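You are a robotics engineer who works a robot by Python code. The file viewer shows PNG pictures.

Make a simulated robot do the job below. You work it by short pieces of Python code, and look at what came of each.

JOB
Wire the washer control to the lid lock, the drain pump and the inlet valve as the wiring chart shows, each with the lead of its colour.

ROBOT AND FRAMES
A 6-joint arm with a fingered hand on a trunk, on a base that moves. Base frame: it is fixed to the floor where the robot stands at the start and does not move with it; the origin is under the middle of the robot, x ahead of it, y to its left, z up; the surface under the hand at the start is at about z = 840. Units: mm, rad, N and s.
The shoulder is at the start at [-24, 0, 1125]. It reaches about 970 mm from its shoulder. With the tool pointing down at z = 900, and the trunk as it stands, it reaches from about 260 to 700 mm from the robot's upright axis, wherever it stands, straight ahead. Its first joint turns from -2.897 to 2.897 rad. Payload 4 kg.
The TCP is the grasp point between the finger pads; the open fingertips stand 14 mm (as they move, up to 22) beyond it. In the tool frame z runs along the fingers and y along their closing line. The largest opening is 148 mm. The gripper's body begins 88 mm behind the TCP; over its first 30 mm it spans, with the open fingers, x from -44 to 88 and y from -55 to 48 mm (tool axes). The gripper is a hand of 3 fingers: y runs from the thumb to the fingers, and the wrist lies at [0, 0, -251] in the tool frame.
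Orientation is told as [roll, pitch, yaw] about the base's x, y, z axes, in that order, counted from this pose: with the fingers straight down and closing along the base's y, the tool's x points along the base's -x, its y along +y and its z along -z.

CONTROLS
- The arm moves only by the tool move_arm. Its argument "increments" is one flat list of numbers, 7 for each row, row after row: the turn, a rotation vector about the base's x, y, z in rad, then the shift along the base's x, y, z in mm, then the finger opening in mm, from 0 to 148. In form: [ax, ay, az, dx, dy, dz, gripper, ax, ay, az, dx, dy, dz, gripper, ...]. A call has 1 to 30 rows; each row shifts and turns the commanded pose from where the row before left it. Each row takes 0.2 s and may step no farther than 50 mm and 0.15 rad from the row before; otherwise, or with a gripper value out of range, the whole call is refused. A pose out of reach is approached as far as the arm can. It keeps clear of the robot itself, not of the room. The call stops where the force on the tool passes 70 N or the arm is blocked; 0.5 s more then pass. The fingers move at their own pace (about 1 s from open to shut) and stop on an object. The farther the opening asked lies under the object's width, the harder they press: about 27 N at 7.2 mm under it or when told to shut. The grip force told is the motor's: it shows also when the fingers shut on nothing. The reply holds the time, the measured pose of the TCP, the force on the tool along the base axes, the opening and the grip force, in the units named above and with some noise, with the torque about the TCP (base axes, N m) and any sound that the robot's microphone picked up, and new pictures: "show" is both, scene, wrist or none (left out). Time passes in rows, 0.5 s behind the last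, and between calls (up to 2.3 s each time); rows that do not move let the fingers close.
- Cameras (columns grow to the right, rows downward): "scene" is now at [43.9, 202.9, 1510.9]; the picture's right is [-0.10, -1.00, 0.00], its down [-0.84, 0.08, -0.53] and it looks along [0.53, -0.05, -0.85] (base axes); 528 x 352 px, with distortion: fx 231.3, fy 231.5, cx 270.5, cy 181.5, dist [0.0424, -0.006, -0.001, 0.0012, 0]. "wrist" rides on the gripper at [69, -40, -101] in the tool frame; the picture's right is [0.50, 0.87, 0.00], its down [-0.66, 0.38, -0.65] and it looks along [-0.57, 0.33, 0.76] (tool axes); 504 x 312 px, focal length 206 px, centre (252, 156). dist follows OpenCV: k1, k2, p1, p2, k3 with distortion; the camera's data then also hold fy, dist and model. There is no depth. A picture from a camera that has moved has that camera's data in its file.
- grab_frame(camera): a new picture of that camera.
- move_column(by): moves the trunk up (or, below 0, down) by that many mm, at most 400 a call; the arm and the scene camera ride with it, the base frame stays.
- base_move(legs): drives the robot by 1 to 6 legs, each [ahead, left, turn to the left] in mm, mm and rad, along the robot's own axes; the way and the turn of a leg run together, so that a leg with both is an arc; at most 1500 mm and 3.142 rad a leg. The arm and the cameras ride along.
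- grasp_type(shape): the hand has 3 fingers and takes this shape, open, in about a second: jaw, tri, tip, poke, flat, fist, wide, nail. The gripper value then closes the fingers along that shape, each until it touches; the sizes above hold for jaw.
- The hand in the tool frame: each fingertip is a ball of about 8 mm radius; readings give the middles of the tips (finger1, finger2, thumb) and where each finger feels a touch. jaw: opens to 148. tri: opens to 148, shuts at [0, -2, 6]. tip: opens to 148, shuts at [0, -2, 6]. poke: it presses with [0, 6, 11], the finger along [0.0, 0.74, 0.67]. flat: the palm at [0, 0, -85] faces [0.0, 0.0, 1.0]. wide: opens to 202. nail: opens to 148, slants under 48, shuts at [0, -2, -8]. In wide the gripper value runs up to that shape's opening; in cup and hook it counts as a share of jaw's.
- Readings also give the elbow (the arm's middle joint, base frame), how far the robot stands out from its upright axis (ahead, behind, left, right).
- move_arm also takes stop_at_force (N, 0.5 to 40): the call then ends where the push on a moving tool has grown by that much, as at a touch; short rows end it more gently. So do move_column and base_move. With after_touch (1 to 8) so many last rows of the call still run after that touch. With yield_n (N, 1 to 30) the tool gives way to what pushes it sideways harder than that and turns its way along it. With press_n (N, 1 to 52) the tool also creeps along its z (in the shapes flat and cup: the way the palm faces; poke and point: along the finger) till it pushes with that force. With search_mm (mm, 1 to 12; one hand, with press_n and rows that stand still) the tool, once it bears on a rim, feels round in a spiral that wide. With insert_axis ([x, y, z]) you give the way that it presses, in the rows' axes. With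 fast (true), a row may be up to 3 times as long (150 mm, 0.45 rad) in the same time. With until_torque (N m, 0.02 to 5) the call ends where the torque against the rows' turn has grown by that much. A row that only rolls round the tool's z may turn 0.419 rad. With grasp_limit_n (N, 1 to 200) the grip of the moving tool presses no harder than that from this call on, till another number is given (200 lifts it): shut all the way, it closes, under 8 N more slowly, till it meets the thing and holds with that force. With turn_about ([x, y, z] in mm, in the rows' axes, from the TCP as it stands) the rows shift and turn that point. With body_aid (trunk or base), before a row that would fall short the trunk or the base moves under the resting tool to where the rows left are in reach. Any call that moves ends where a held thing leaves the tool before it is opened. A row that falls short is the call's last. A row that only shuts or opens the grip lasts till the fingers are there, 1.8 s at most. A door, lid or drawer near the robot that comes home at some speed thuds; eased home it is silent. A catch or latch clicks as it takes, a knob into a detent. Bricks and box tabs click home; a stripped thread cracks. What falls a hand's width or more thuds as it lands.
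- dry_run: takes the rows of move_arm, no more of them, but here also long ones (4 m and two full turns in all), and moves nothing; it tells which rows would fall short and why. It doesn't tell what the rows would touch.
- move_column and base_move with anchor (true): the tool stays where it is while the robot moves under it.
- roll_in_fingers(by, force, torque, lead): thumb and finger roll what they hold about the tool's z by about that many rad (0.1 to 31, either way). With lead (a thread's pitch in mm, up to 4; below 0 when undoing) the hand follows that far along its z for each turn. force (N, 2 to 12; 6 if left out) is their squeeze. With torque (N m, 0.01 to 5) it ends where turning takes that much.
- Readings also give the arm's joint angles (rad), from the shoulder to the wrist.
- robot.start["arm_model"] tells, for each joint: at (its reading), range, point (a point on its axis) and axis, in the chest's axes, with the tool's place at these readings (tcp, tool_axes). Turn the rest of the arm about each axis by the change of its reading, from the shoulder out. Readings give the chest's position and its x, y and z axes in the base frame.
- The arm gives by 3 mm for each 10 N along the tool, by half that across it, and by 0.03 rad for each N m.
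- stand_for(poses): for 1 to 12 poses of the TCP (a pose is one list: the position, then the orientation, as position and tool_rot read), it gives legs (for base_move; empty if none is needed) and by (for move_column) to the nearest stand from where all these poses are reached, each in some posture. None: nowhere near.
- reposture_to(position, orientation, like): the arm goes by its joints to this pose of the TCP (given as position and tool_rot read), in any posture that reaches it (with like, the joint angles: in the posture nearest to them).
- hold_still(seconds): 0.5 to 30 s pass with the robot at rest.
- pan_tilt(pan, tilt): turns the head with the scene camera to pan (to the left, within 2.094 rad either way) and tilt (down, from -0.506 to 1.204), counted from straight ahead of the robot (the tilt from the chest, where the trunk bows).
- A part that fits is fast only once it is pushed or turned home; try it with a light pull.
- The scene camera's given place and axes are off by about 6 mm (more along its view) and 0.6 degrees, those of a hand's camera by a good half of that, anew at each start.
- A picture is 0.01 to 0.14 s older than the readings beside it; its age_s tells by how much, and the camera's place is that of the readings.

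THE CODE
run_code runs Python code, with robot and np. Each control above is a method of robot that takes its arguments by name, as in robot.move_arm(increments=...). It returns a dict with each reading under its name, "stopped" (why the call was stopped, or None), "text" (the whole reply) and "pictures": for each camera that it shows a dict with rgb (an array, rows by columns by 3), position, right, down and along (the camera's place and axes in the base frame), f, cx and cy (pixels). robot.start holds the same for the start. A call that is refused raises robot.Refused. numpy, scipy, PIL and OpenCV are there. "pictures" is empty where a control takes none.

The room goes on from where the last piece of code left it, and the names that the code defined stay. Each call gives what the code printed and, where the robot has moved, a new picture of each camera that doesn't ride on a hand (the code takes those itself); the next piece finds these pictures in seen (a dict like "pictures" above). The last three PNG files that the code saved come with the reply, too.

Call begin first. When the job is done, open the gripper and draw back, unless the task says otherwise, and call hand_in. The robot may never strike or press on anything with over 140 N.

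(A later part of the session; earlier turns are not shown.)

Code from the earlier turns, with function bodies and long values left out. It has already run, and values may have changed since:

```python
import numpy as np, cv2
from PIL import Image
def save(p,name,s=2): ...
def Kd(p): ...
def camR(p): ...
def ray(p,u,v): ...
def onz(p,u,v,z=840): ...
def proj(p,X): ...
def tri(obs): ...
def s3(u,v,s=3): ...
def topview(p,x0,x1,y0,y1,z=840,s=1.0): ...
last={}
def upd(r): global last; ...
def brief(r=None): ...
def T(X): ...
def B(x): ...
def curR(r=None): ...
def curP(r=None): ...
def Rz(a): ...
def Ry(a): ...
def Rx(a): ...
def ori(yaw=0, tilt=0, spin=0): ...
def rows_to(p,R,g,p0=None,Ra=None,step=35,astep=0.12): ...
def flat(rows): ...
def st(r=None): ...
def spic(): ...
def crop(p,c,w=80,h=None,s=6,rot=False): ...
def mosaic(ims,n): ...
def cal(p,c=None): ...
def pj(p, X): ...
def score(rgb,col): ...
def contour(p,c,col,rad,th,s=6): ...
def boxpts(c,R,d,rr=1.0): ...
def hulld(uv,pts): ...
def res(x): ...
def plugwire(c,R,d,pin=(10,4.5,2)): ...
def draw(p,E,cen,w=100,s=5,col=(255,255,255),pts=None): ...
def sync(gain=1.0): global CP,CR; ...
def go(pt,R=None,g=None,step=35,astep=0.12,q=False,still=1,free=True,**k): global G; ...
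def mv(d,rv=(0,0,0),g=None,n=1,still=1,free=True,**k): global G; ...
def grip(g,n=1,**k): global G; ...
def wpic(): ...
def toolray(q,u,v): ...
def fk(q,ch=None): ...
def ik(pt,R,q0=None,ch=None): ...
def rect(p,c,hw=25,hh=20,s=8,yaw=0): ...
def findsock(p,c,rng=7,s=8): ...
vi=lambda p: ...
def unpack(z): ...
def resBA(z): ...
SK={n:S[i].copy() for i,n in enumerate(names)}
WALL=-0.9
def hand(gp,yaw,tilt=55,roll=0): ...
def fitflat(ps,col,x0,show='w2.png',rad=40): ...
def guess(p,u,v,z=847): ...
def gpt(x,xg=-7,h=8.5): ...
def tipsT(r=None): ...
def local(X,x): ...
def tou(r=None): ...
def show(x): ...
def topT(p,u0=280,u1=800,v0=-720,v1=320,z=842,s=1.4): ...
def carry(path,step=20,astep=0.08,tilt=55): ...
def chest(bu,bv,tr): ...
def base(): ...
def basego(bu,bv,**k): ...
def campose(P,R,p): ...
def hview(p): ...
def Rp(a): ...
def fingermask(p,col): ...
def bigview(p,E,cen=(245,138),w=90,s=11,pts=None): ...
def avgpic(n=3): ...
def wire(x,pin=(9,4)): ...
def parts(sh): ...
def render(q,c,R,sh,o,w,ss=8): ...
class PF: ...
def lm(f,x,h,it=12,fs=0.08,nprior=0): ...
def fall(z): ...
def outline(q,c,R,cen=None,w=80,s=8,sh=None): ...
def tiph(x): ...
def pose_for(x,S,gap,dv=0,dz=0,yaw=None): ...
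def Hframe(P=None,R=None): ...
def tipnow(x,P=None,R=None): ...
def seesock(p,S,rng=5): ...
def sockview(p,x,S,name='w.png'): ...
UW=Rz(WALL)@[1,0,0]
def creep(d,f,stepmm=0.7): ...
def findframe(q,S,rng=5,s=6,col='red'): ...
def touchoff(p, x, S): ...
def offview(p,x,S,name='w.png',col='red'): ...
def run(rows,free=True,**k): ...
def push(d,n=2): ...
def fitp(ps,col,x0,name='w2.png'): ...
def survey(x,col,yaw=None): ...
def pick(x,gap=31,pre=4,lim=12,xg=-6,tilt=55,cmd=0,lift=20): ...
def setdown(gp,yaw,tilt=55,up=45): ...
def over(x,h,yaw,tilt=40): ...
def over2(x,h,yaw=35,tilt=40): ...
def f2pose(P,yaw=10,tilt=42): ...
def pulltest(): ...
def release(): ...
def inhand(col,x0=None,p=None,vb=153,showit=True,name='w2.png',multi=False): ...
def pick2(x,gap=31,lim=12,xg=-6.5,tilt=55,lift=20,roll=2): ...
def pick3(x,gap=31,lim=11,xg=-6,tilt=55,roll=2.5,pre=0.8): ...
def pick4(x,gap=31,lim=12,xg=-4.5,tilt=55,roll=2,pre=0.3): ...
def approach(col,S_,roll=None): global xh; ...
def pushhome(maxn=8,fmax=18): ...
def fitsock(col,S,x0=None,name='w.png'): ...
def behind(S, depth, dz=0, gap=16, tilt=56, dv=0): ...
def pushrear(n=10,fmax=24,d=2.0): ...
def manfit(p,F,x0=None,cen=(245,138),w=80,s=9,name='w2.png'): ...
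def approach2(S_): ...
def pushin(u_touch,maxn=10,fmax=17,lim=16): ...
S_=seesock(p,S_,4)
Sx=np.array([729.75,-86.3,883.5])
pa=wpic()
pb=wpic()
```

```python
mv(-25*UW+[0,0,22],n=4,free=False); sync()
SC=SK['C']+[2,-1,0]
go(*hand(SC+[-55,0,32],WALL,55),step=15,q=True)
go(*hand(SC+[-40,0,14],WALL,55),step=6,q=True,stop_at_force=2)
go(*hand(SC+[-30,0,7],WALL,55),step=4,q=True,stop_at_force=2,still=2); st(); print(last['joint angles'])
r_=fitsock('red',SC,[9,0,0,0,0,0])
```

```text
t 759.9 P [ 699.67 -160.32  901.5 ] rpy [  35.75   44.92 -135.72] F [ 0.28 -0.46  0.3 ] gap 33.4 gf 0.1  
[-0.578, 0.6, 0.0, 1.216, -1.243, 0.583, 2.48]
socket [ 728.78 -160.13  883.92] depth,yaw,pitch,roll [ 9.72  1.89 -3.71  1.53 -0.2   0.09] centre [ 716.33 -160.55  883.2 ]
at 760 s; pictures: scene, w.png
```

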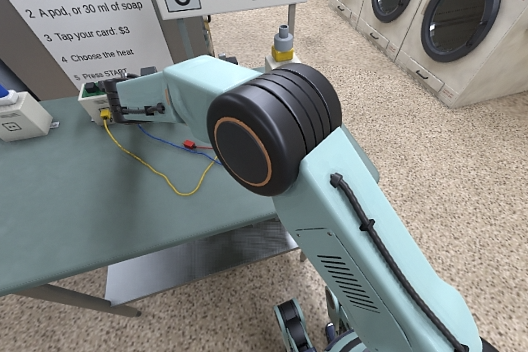

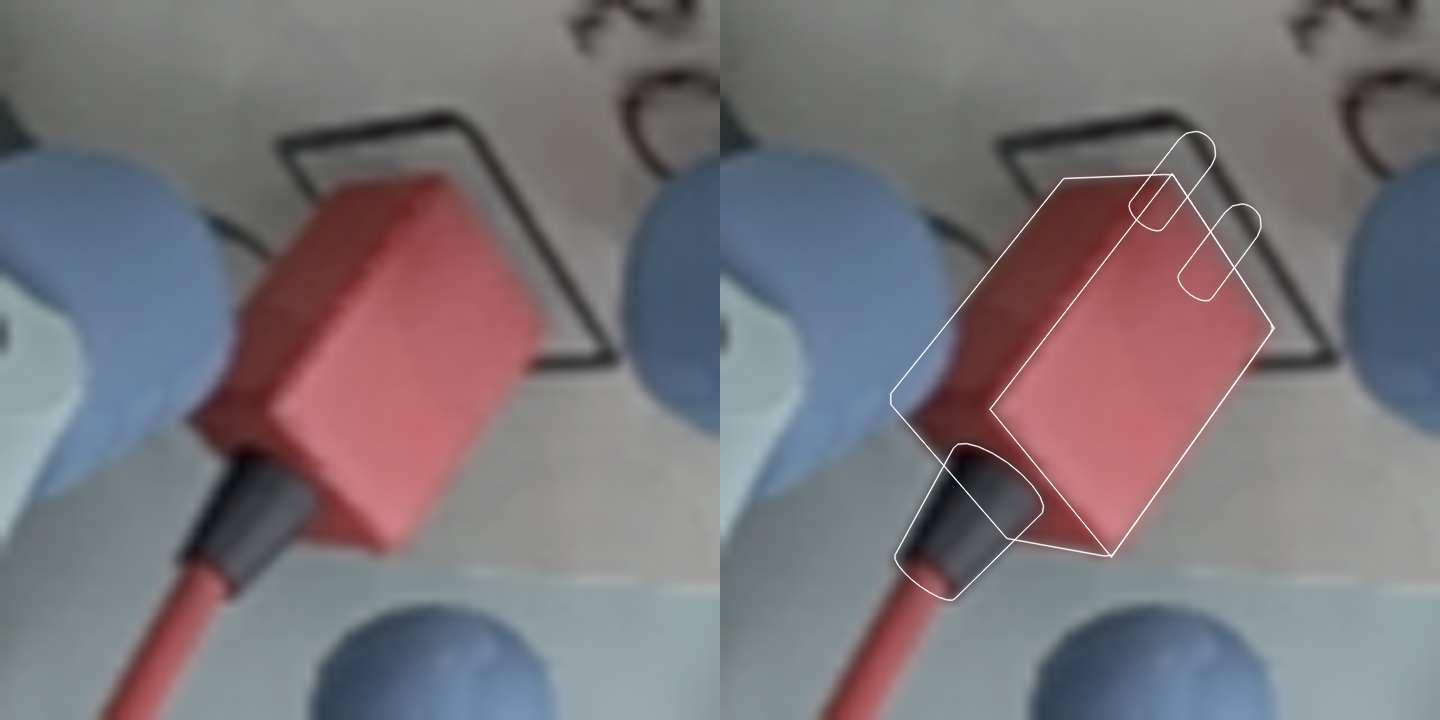

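```python
mv(-25*UW+[0,0,22],n=4,free=False); sync()
carry([([630,-170,960],0,40),([580,-300,1000],5,25),([540,-620,1020],10,25)],step=35,astep=.1)
ps_=spic(); Image.fromarray(topT(ps_)).save('top.png'); print(last['joint angles'])
```

```text
pose off by [ 3.39  0.63 -2.22]
t 765.2 P [ 549.4  -618.31 1026.7 ] rpy [  12.78   21.66 -137.5 ] F [-0.3  0.1  0. ] gap 33.4 gf 0.1  
[0.384, 0.129, 0.0, 1.363, 0.351, 1.08, 0.403]
at 765 s; pictures: scene, top.png
```

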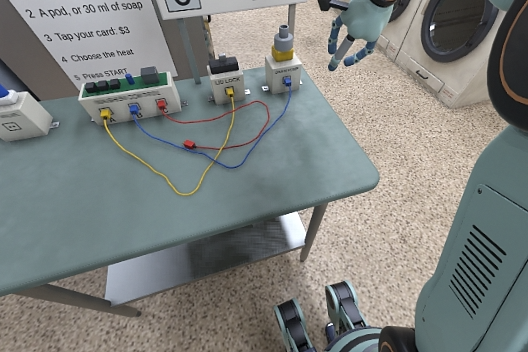

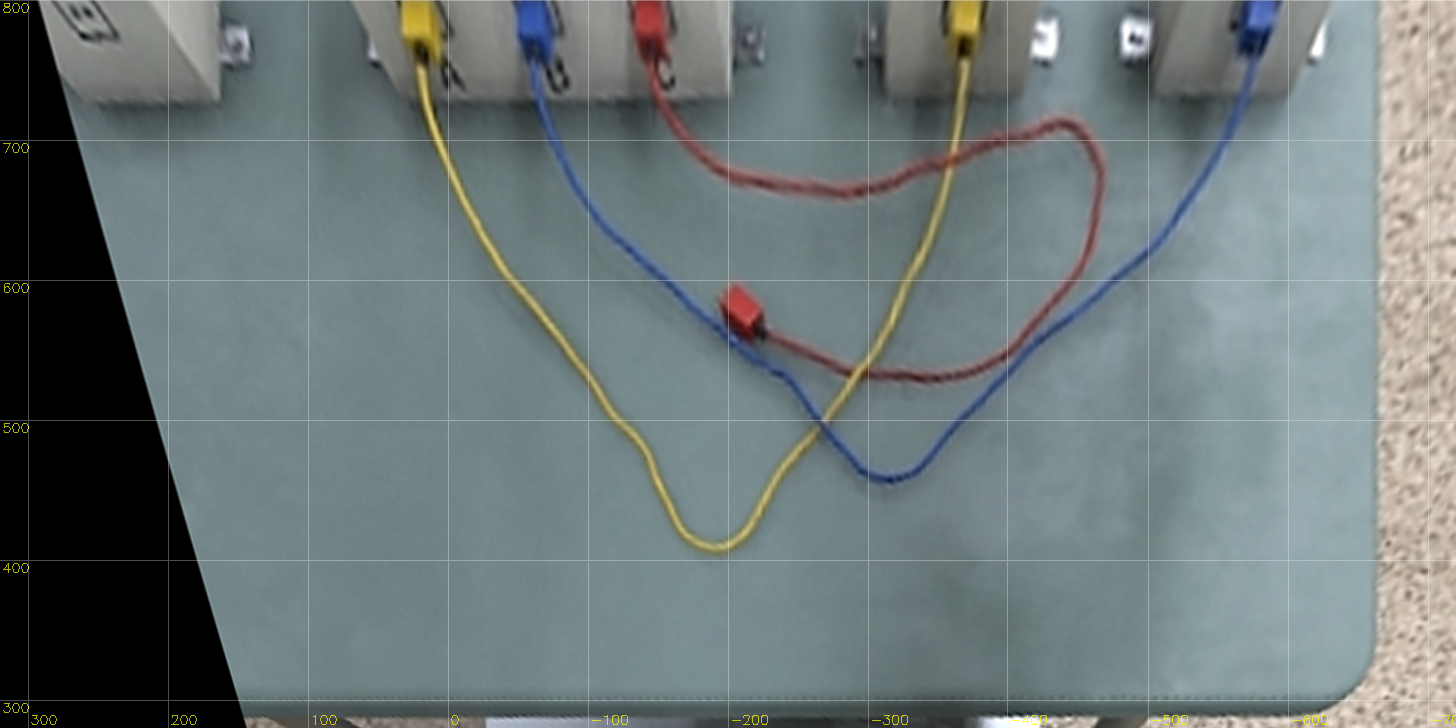

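```python
carry([([540,-560,1020],30,25)],step=35,astep=.1)
basego(-13,-100); st()
q=np.array(last['joint angles']); print(q, base())
for gp,yaw,tl in [([570,-213,905],60,30),([570,-213,848],60,55),([570,-213,920],60,50),([590,0,930],70,40),([610,200,930],70,30),([620,270,925],50,25),([630,230,920],10,25),([650,209,905],0,35),([680,209,890],0,55),([712,209,888],-3,55)]:
    q,e,m=ik(*hand(gp,yaw,tl),q); print(gp,yaw,tl,q.round(2),e,m)
carry([([570,-213,930],60,30)],step=35,astep=.1)
go(*hand([570,-213,905],60,30),g=90,still=3); p=avgpic(); Image.fromarray(cv2.resize(p['rgb'],None,fx=2.5,fy=2.5,interpolation=cv2.INTER_CUBIC)).save('w.png')
```

```text
t 766.5 P [ 542.15 -557.   1030.8 ] rpy [  13.12   21.49 -117.5 ] F [-0.42 -0.06  0.5 ] gap 33.4 gf 0.1  
base [-16.98 -95.15] 0.651 None
t 770.5 P [ 542.51 -176.37 1031.8 ] rpy [  13.24   21.49 -117.73] F [-0.32  0.24 -0.2 ] gap 33.4 gf 0.1  
[0.31 0.12 0.   1.36 0.42 1.17 0.12] [-16.98 -95.15]
[570, -213, 905] 60 30 [ 0.42  0.43  0.    1.24  0.65  1.27 -0.61] 0.0 1.16
[570, -213, 848] 60 55 [ 0.55  0.56  0.    1.43  1.15  1.31 -1.08] 0.0 1.24
[570, -213, 920] 60 50 [ 0.54  0.45  0.    1.34  1.03  1.35 -0.88] 0.0 1.31
[590, 0, 930] 70 40 [ 0.1   0.37  0.    1.31  0.77  1.16 -0.57] 0.0 1.16
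[610, 200, 930] 70 30 [-0.33  0.56  0.    0.92  0.37  1.14  0.03] 0.0 1.08
[620, 270, 925] 50 25 [-0.5   0.7   0.    0.66  0.06  1.17  0.63] 0.0 1.11
[630, 230, 920] 10 25 [-0.55  0.64  0.    0.81 -0.29  1.09  1.47] 0.0 1.06
[650, 209, 905] 0 35 [-0.56  0.57  0.    1.05 -0.55  0.85  1.83] 0.0 0.85
[680, 209, 890] 0 55 [-0.57  0.54  0.    1.34 -1.33  0.54  2.57] 0.0 0.54
[712, 209, 888] -3 55 [-0.56  0.64  0.    1.15 -1.21  0.6   2.45] 0.0 0.55
t 772.1 P [ 572.59 -207.17  939.  ] rpy [ 15.76  25.55 -86.22] F [0.07 0.58 0.6 ] gap 33.4 gf 0.0  
t 773.1 P [ 572.52 -207.75  914.5 ] rpy [ 15.81  25.55 -86.27] F [-0.36  0.52  0.3 ] gap 88.6 gf 0.0
at 773 s; pictures: scene, w.png
```

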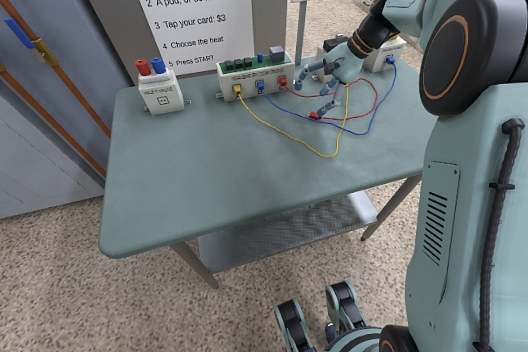

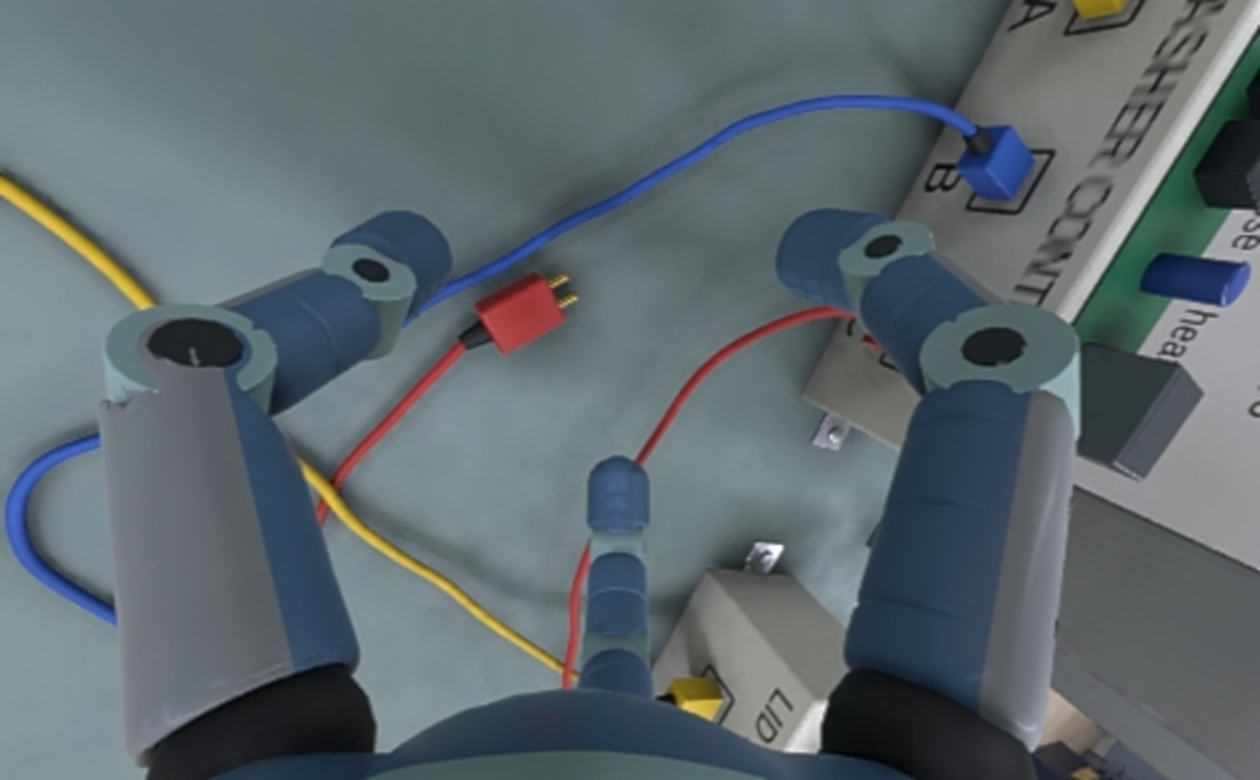

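```python
g0=guess(p,208,125); print(g0)
x=fitp([p],'red',fitflat([p],'red',[g0[0],g0[1],58],rad=24,show=None))
p1=p
go(*hand(gpt(x,6,h=50),x[2],42),g=90,q=True,still=3); p=avgpic(); x1=fitp([p],'red',x); 
for uv in [(440,297),(480,277),(530,248),(580,218),(640,187)]:
    g_=guess(p1,(uv[0]+.5)/2.5-.5,(uv[1]+.5)/2.5-.5,842); print(local(np.r_[g_,842],x))
Image.fromarray(cv2.resize(p['rgb'],None,fx=2.5,fy=2.5,interpolation=cv2.INTER_CUBIC)).save('w.png')
```

```text
[ 566.72 -211.27]
red [ 566.38 -211.09   47.16] res 0.28
red [ 566.05 -211.19   47.71] 0.092
red [ 566.81 -211.53   48.02] 0.086
[[-21.    15.99   2.  ]]
[[-5.9 16.   2. ]]
[[14.39 17.25  2.  ]]
[[35.67 18.88  2.  ]]
[[61.76 19.3   2.  ]]
at 774 s; pictures: scene, w2.png, w.png
```

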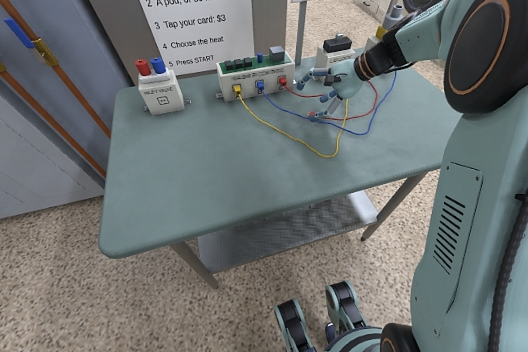

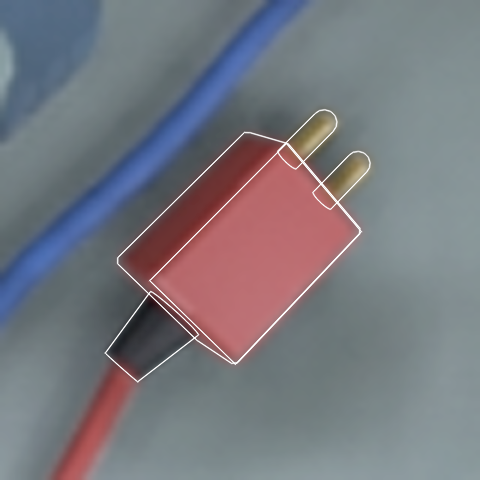

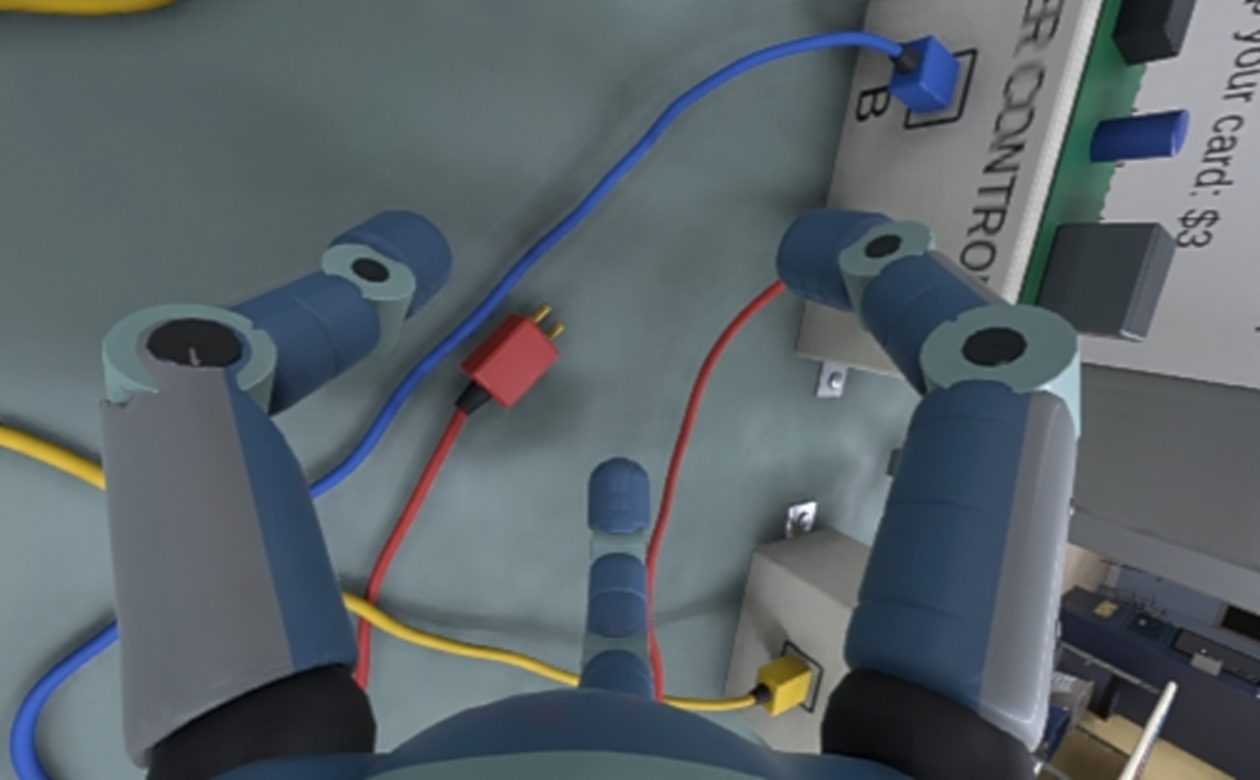

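```python
x=(x+x1)/2
def lp(xx,yy,h): return np.array([x[0],x[1],840+h])+Rz(x[2])@[xx,yy,0]
go(*hand(lp(46,-32,50),x[2],45,-3),g=60,q=True,still=2,grasp_limit_n=6); show(x)
tp=local(tipsT(),x)[2]; d=Rz(x[2])@[40-tp[0],0-tp[1],0]+[0,0,14-tp[2]]
mv(d,n=6,still=1,stop_at_force=2); show(x); pa=wpic()
print(last['stopped'])
Image.fromarray(cv2.resize(pa['rgb'],None,fx=2.5,fy=2.5,interpolation=cv2.INTER_CUBIC)).save('w.png')
```

```text
tips [[79.3, -30.5, 83.2], [40.6, -65.5, 45.0], [40.3, 0.7, 41.1]] touch [None, None, None] gap 60.0 gf 0.1 F [0.19 0.05 0.2 ]
tips [[80.2, -29.4, 55.8], [39.5, -64.6, 17.8], [39.3, 1.6, 13.9]] touch [None, None, None] gap 59.4 gf 0.0 F [-0.87 -1.47 -0.7 ]
None
at 777 s; pictures: scene, w.png
```

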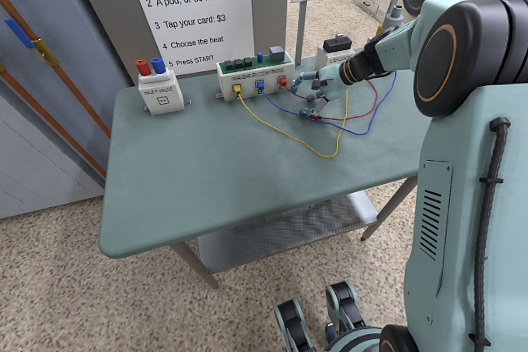

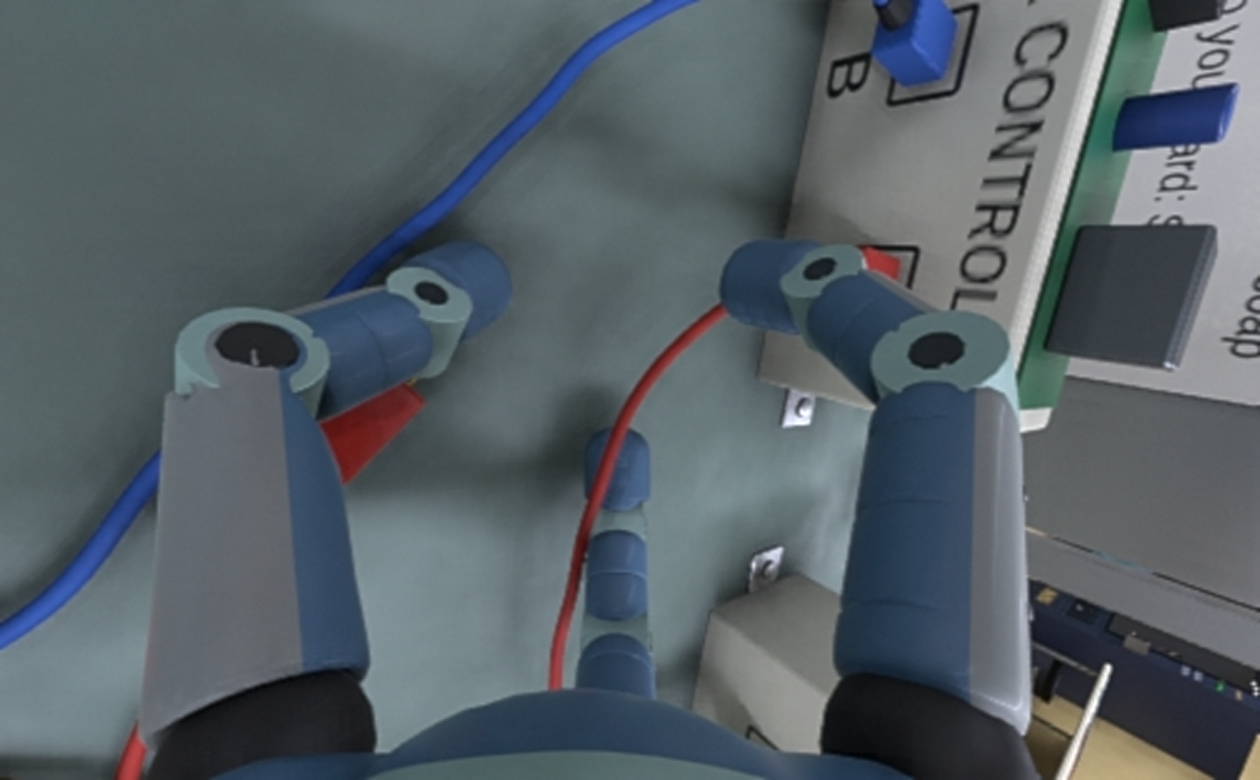

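```python
mv([0,0,-8],n=8,still=0,stop_at_force=1.5,free=False); show(x)
mv([0,0,0.8],still=1,free=False)
mv(Rz(x[2])@[-3,40,0],n=10,still=1,stop_at_force=4,free=False); show(x); pa=wpic()
mv(Rz(x[2])@[0,-5,0],n=1,still=0); mv([0,0,30],n=4); sync()
go(*hand(gpt(x,6,h=55),x[2],42),g=70,q=True,still=3); p=avgpic(); x1=fitp([p],'red',x,name=None)
Image.fromarray(np.vstack([cv2.resize(p_['rgb'],None,fx=2,fy=2,interpolation=cv2.INTER_CUBIC) for p_ in (pa,p)])).save('w.png')
```

```text
STOPPED stopped in row 6: the force on the tool changed by as much as was asked; the commanded pose now lies on the row's line, as far along as the tool got
tips [[80.0, -28.4, 52.2], [39.4, -63.5, 14.1], [39.9, 1.3, 10.2]] touch [None, None, [42.4, 1.7, -0.2]] gap 59.4 gf 0.1 F [-0.08  0.06  1.  ]
tips [[77.1, 10.1, 53.2], [36.4, -25.0, 15.2], [35.9, 41.6, 11.1]] touch [None, None, None] gap 60.1 gf 0.0 F [0.56 0.07 0.3 ]
red [ 566.02 -211.53   46.71] 0.076
at 785 s; pictures: scene, w.png
```

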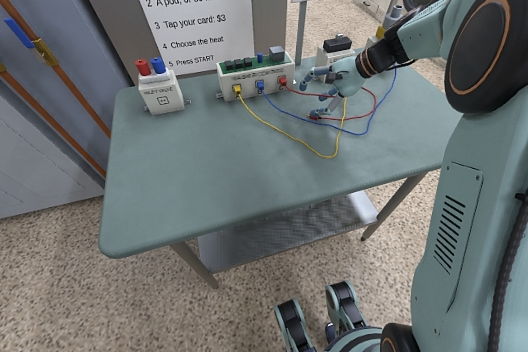

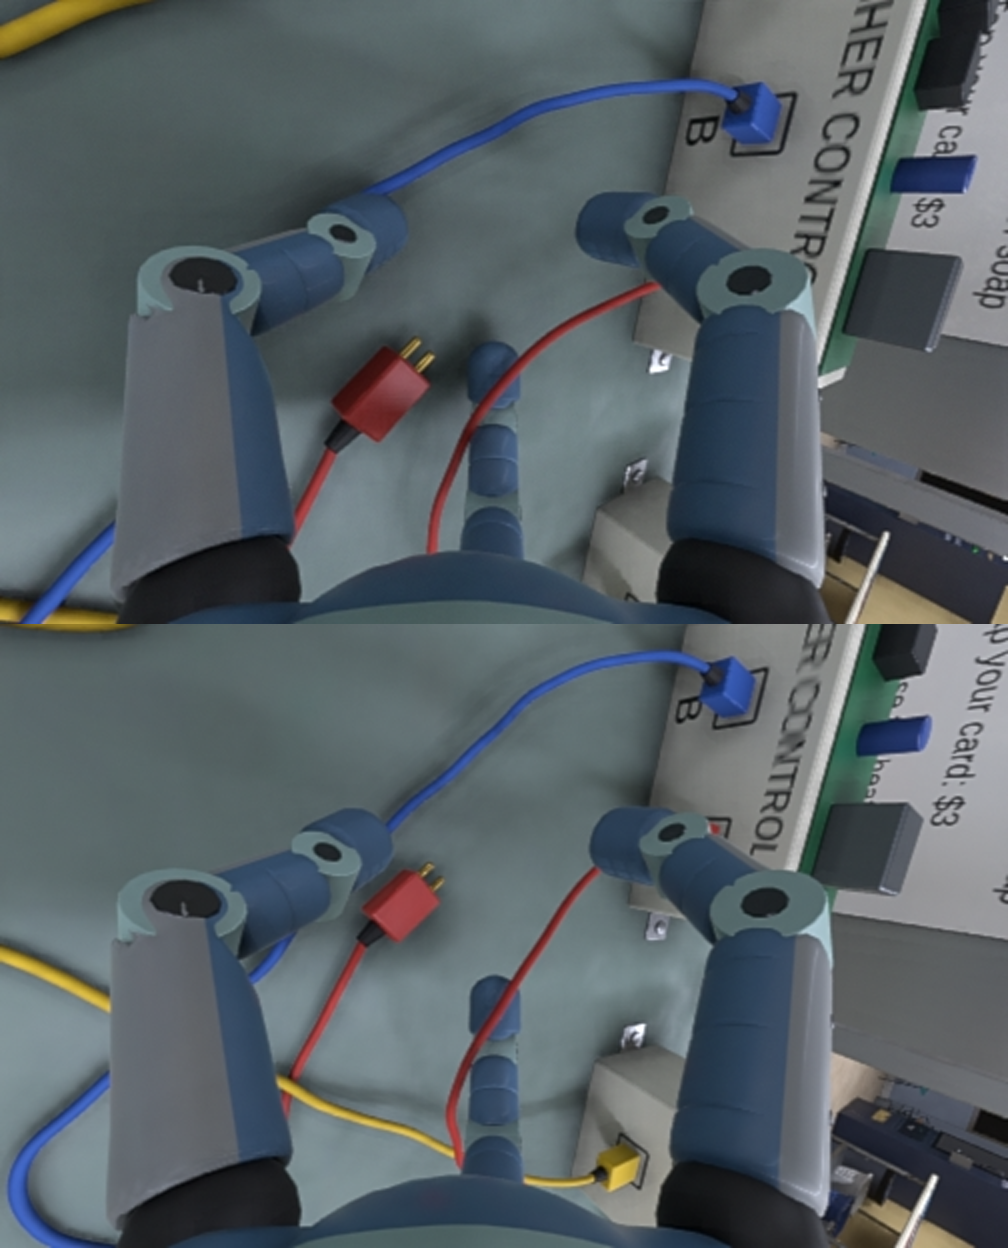

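```python
mv([-45,-10,-10],n=6,still=2); pa=wpic(); st()
mv([-35,0,0],n=5,still=2); p=avgpic(); st()
Image.fromarray(np.vstack([cv2.resize(p_['rgb'],None,fx=2,fy=2,interpolation=cv2.INTER_CUBIC) for p_ in (pa,p)])).save('w.png')
```

```text
t 786.7 P [ 527.53 -214.89  896.  ] rpy [ 24.41  35.47 -93.95] F [0.68 0.23 0.1 ] gap 69.7 gf 0.0  
t 788.3 P [ 491.83 -215.16  896.8 ] rpy [ 24.41  35.47 -93.95] F [1.57 1.07 0.6 ] gap 69.8 gf 0.1
at 788 s; pictures: scene, w.png
```

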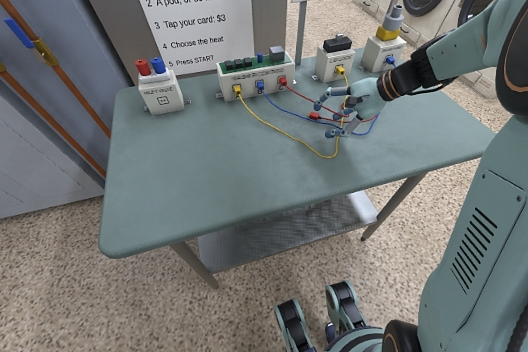

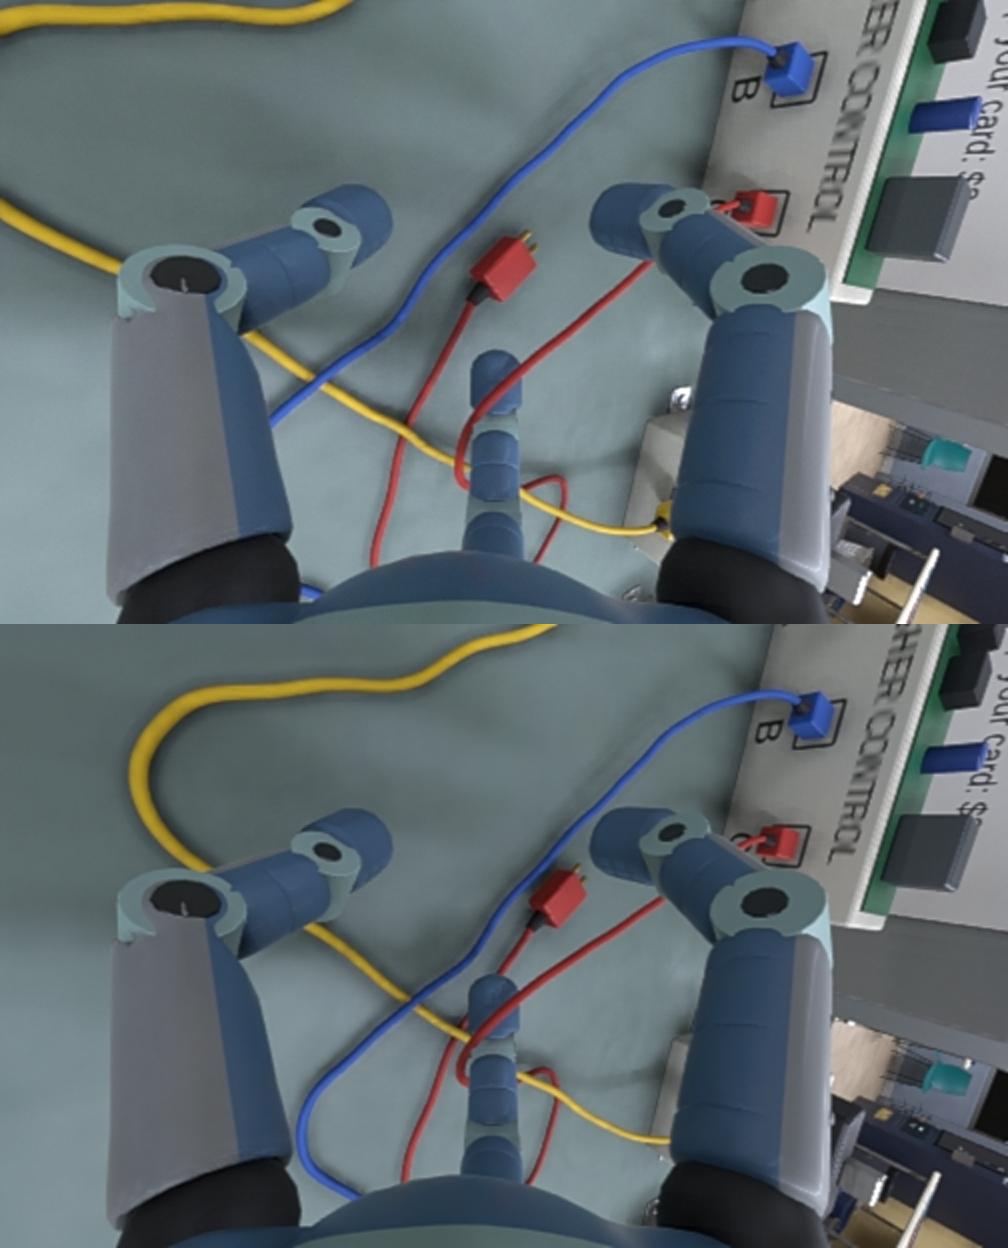

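```python
mv([55,-5,0],n=6,still=1)
go(*hand([565,-225,895],48,8),g=100,astep=.08,step=10,still=2); pa=wpic(); print(tipsT())
mv([15,-5,40],n=6,still=2); p=avgpic(); st()
Image.fromarray(np.vstack([cv2.resize(p_['rgb'],None,fx=2,fy=2,interpolation=cv2.INTER_CUBIC) for p_ in (pa,p)])).save('w.png')
```

```text
t 792.2 P [ 569.28 -220.88  902.9 ] rpy [   4.07    6.76 -101.69] F [ 0.27  0.68 -0.2 ] gap 99.5 gf 0.1  
[[ 607.01 -177.06  904.64]
 [ 587.18 -275.23  893.21]
 [ 513.42 -208.14  892.27]]
t 793.8 P [ 584.51 -223.84  943.4 ] rpy [   4.07    6.76 -101.69] F [-0.68 -0.23  0.  ] gap 99.5 gf 0.0
at 794 s; pictures: scene, w.png
```

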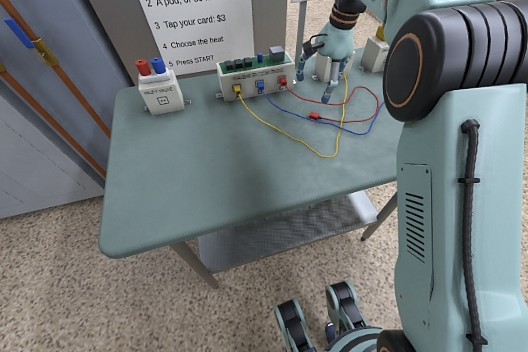

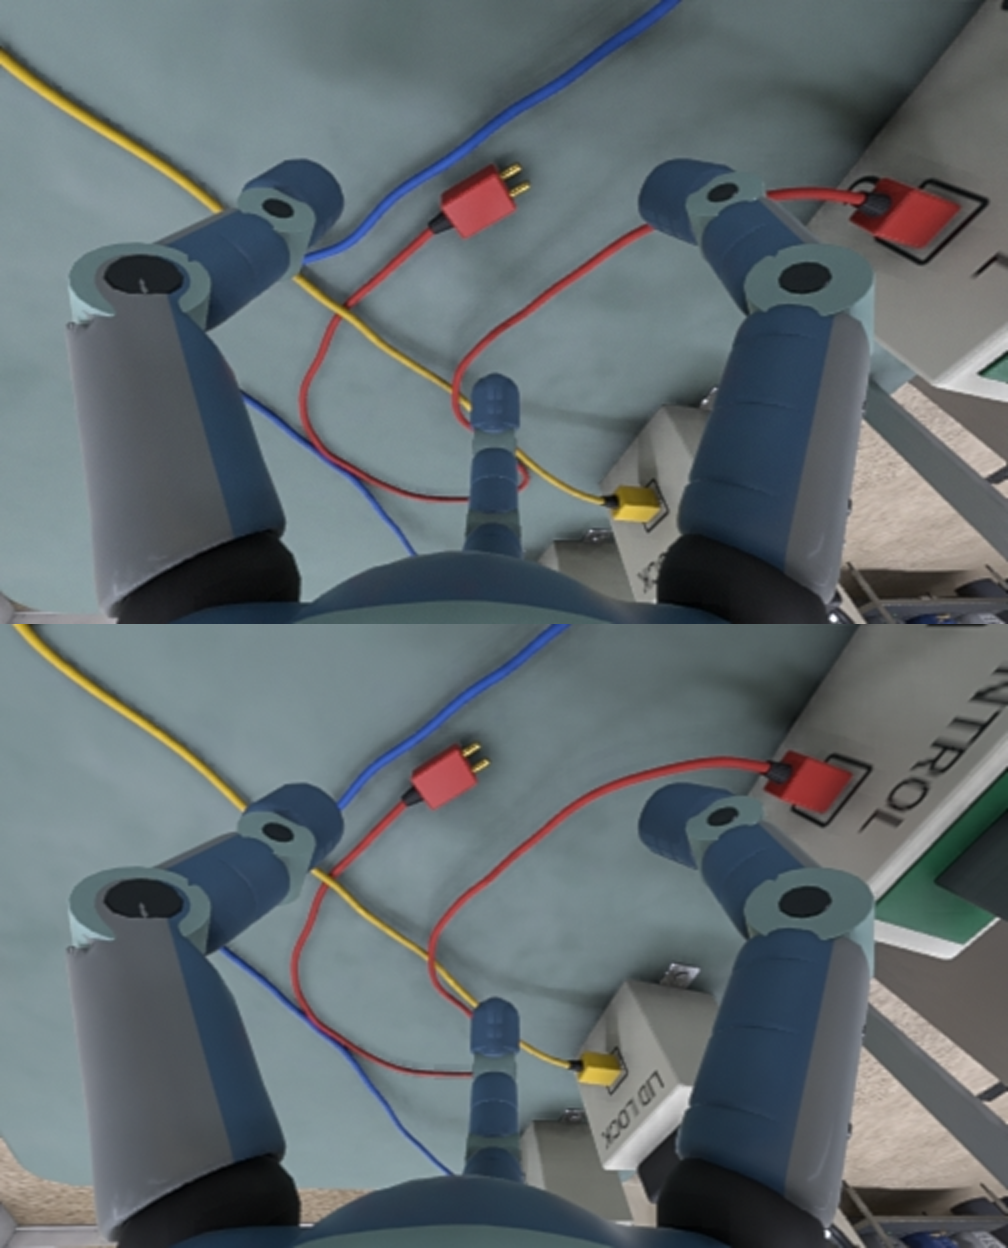

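```python
def cordloc(p,pts,s=2,z=842,dy=0):
    return np.array([local(np.r_[guess(p,(u+.5)/s-.5,(v-dy+.5)/s-.5,z),z],x)[0][:2] for u,v in pts]).round(0).tolist()
print('blue',cordloc(pa,[(320,257),(357,237),(392,195),(440,168),(490,128),(560,82)]))
print('red',cordloc(pa,[(640,232),(570,278),(500,328),(465,365),(456,400)]))
print('red',cordloc(p,[(640,779),(590,800),(530,845),(470,893),(436,940),(440,982)],dy=624))
x1=fitp([pa],'red',x,name=None)
Image.fromarray(np.hstack([topT(cal(p_),u0=440,u1=730,v0=-420,v1=-100,s=2.4) for p_ in (pa,p)])).save('top.png')
```

```text
blue [[-71.0, 16.0], [-52.0, 14.0], [-28.0, 21.0], [-5.0, 20.0], [19.0, 22.0], [49.0, 22.0]]
red [[55.0, -54.0], [17.0, -58.0], [-27.0, -65.0], [-56.0, -76.0], [-76.0, -97.0]]
red [[83.0, -54.0], [56.0, -50.0], [18.0, -55.0], [-26.0, -62.0], [-62.0, -79.0], [-81.0, -110.0]]
red [ 564.94 -210.53   45.57] 0.104
at 794 s; pictures: top.png
```

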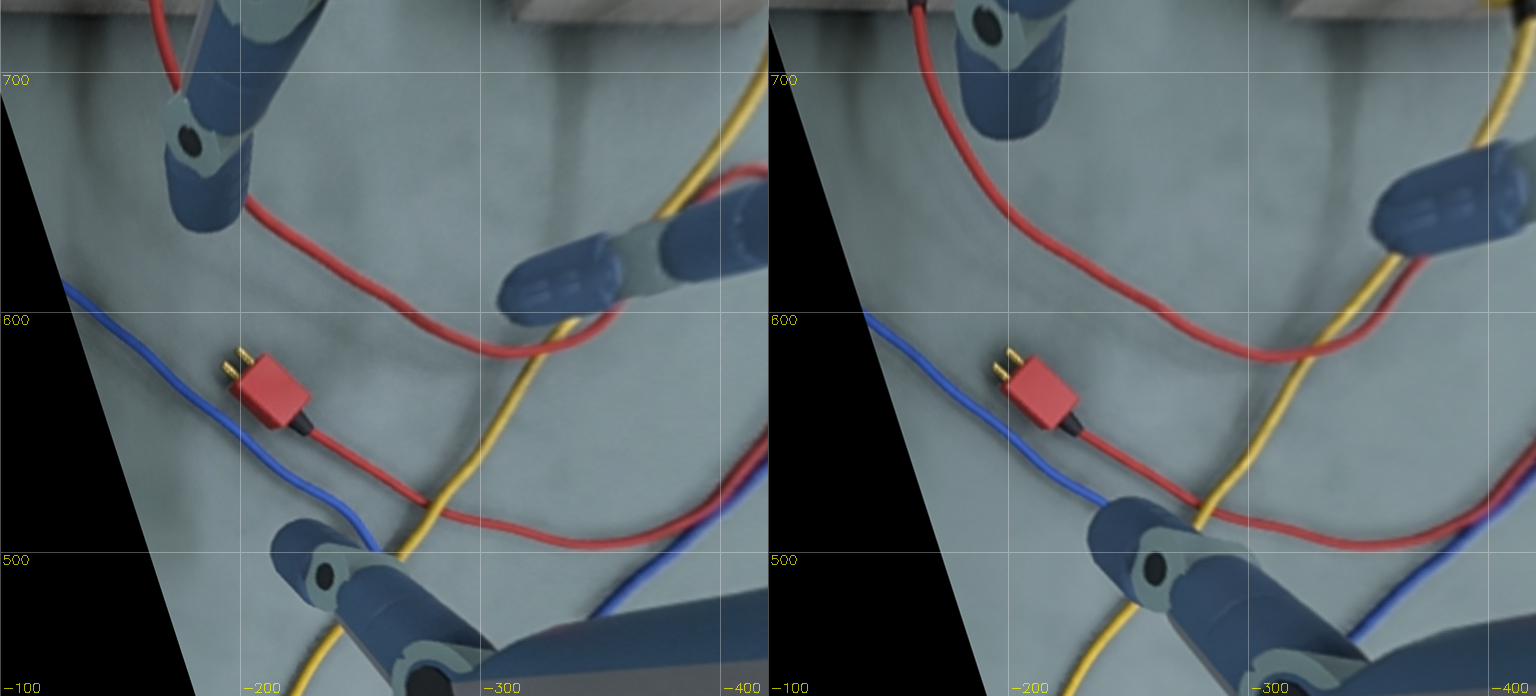

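```python
go(*hand([560,-215,925],47,25),g=60,q=True)
go(*hand(gpt(x,0,h=52),x[2],42),g=56,q=True,still=3); p=avgpic(); x1=fitp([p],'red',x)
go(*hand(gpt(x1,0,h=44),x1[2],52),g=56,q=True,still=3); p=avgpic(); x2=fitp([p],'red',x1)
x=(x1+x2)/2
H=lambda xx,yy,h:hand(lp(xx,yy,h),x[2],55,2)
go(*H(-33,-12,40),g=31,q=True,grasp_limit_n=6); go(*H(-33,-12,18),step=5,q=True,stop_at_force=2); show(x); pa=wpic()
Image.fromarray(cv2.resize(pa['rgb'],None,fx=2.5,fy=2.5,interpolation=cv2.INTER_CUBIC)).save('w.png')
```

```text
red [ 566.8  -210.68   46.55] 0.083
red [ 566.64 -211.12   46.41] 0.088
tips [[-12.9, -13.7, 42.9], [-32.2, -33.2, 13.9], [-32.8, 6.9, 15.2]] touch [None, None, None] gap 30.0 gf 0.1 F [-0.48  0.36  0.  ]
at 800 s; pictures: scene, w2.png, w.png
```

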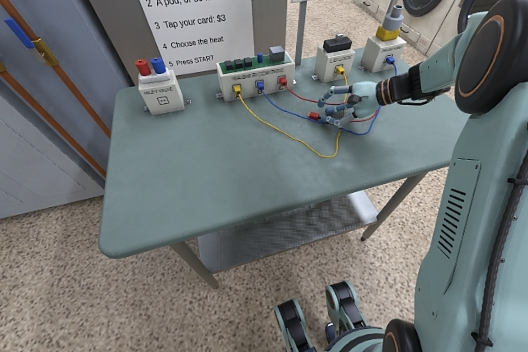

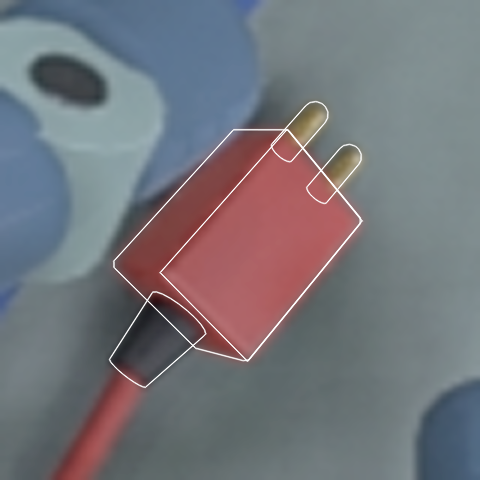

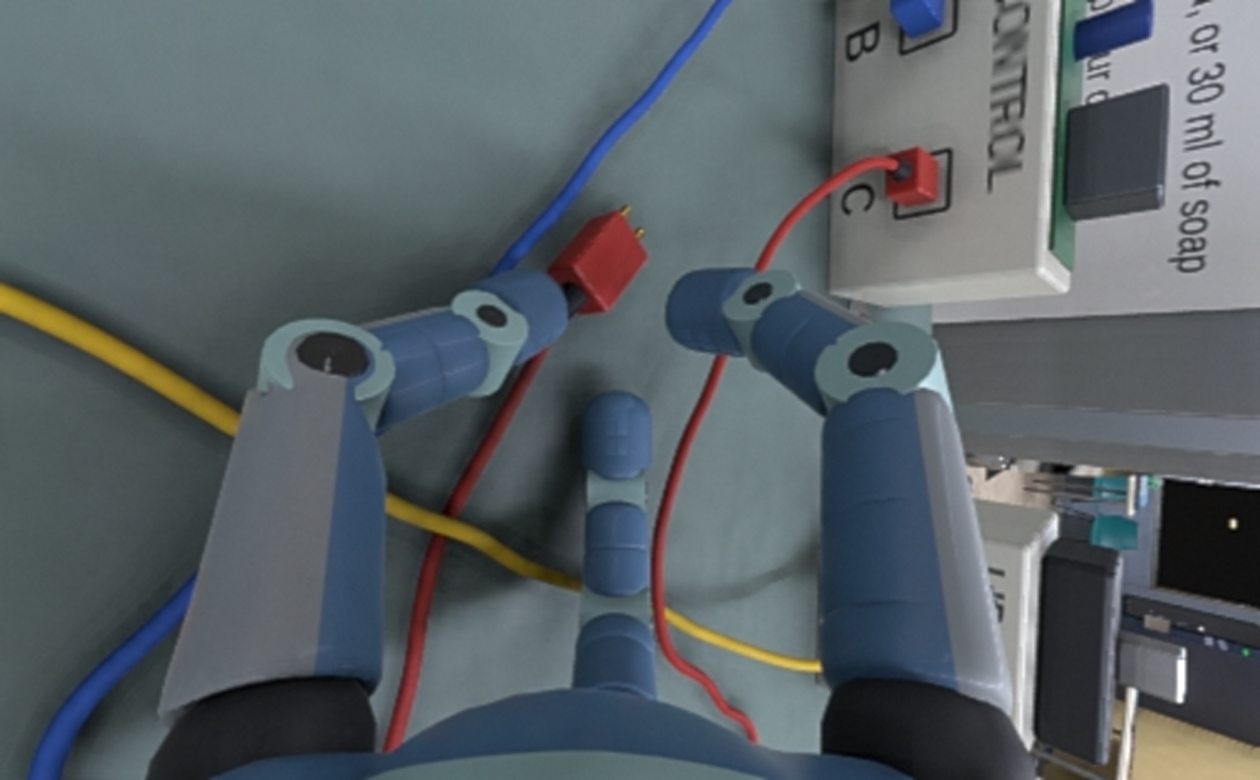

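```python
mv([0,0,-10],n=10,still=0,stop_at_force=2,free=False); show(x)
mv([0,0,0.4],still=1,free=False)
tp=local(tipsT(),x); m=(tp[1]+tp[2])/2
mv(Rz(x[2])@[4,-m[1]+6,0],n=8,still=1,free=False); show(x); pa=wpic()
mv(Rz(x[2])@[6,-5,0],n=3,still=1,free=False); show(x)
tp=local(tipsT(),x); m=(tp[1]+tp[2])/2
mv(Rz(x[2])@[-7-m[0],-m[1],0],n=8,still=2,free=False); show(x); pb=wpic()
Image.fromarray(np.hstack([crop(p_,(225,140),150,s=5) for p_ in (pa,pb)])).save('w.png')
```

```text
STOPPED stopped in row 9: the force on the tool changed by as much as was asked; the commanded pose now lies on the row's line, as far along as the tool got
tips [[-15.5, -12.4, 36.9], [-34.8, -31.1, 8.5], [-35.4, 8.2, 9.2]] touch [None, [-35.3, -34.0, -0.7], None] gap 31.0 gf 0.0 F [-0.  -0.5  2.8]
tips [[-11.4, 4.5, 38.6], [-31.9, -14.3, 10.6], [-31.4, 27.2, 10.4]] touch [None, [-31.0, -17.0, 0.8], None] gap 30.6 gf 0.0 F [ 0.28 -0.46  2.3 ]
tips [[-5.1, -0.6, 37.8], [-25.0, -18.4, 8.3], [-25.1, 22.2, 9.6]] touch [None, [-25.5, -21.1, 0.2], None] gap 30.6 gf 0.1 F [0.01 1.5  1.8 ]
tips [[13.2, -1.6, 37.2], [-7.3, -20.4, 7.9], [-6.8, 21.1, 9.0]] touch [None, [-5.8, -22.0, -0.7], None] gap 30.6 gf 0.0 F [-0.2  -0.18  0.75]
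at 809 s; pictures: scene, w.png
```

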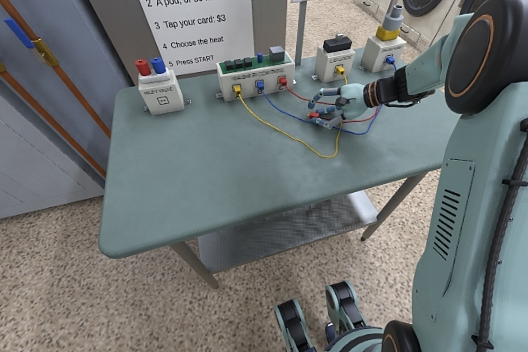

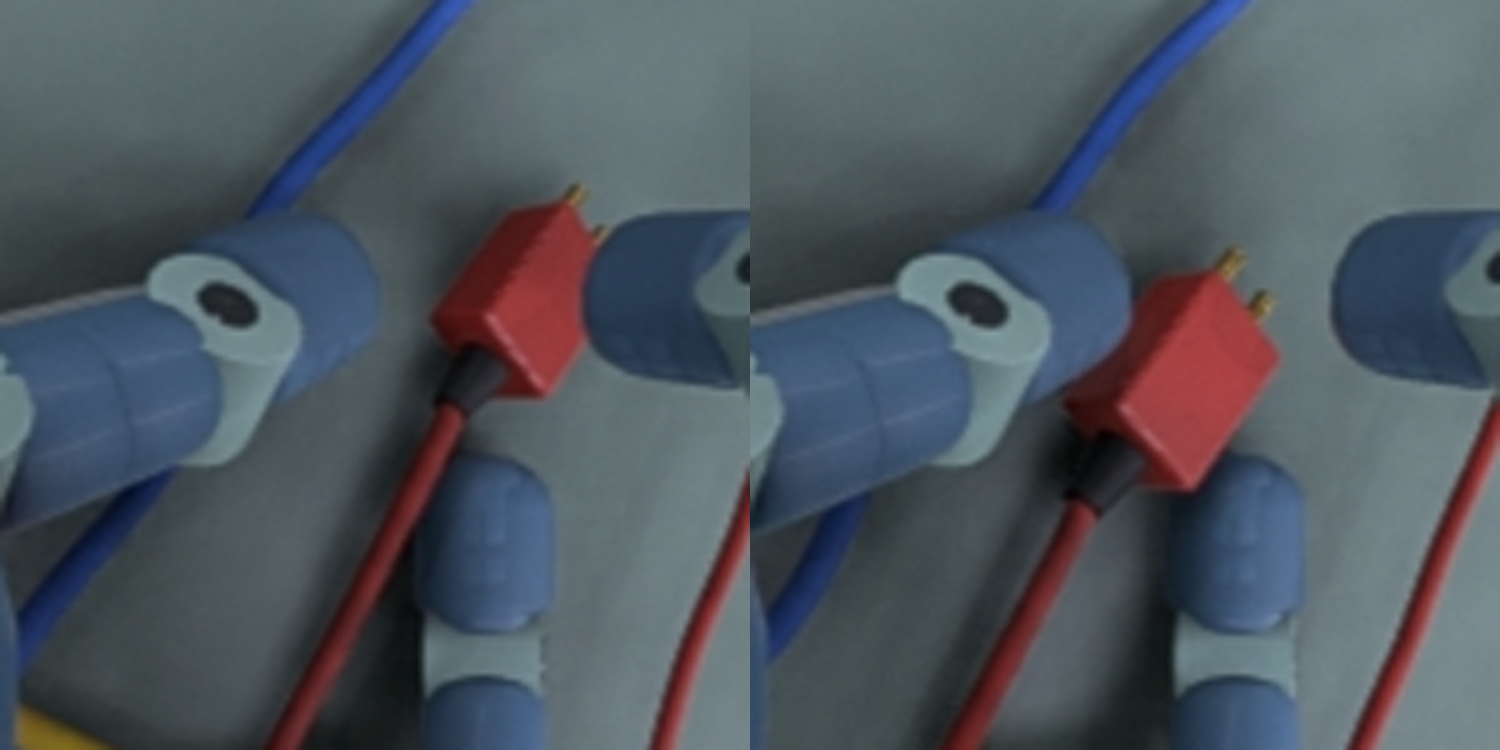

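```python
mv([0,0,-0.8],still=2,free=False); show(x)
grip(17,3,grasp_limit_n=6); show(x); pb=wpic()
grip(0,3,grasp_limit_n=12); show(x)
mv([0,0,10],n=3,still=4); show(x); pc=wpic(); print(last['fingertips'])
Image.fromarray(np.hstack([crop(p_,(225,140),150,s=5) for p_ in (pb,pc)])).save('w.png')
p=avgpic(); xh=inhand('red',None,p,multi=True)
```

```text
tips [[13.2, -1.5, 37.4], [-7.3, -20.3, 8.1], [-6.8, 21.2, 9.2]] touch [None, [-6.6, -23.5, -0.4], None] gap 30.6 gf 0.0 F [-0.22 -0.03  1.29]
tips [[2.1, -0.5, 29.1], [-3.8, -15.1, 13.5], [-4.8, 14.9, 12.1]] touch [None, [-4.8, -9.7, 13.4], [-5.2, 7.9, 13.4]] gap 19.1 gf 5.8 F [-0.09  0.01  0.26]
tips [[-3.4, -0.2, 25.4], [-3.2, -16.4, 16.2], [-5.2, 12.3, 13.4]] touch [[3.5, -4.7, 17.2], [-4.0, -10.1, 14.1], [-4.4, 7.3, 14.0]] gap 16.5 gf 8.4 F [-0.21 -0.12  0.12]
tips [[-3.7, -1.4, 34.3], [-3.5, -17.5, 25.1], [-3.9, 11.8, 21.6]] touch [[3.3, -7.0, 25.9], [-4.2, -11.2, 23.2], [-4.0, 5.5, 22.9]] gap 16.1 gf 10.0 F [ 0.17 -0.12 -0.07]
[[3.7, 1.3, -0.9], [-10.5, 12.1, 4.2], [0.6, -15.1, 6.5]]
   [ 8.76 -1.36 -2.98  4.45 -0.68 -8.97] 1.314
   [ 8.86 -1.44 -2.96  4.93 -0.88 -9.  ] 1.35
   [ 8.78 -1.36 -2.78  4.27 -1.12 -9.99] 1.334
   [ 8.83 -1.42 -3.02  4.7  -0.77 -9.06] 1.334
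   [ 9.15 -1.54 -3.69  5.1  -1.9  -8.36] 1.255
inhand [ 9.15 -1.54 -3.69  5.1  -1.9  -8.36] tip [31.24  0.43 -2.95] pinch in plug [-6.52 -0.13  7.54] res 1.255
at 813 s; pictures: scene, w.png, w2.png
```

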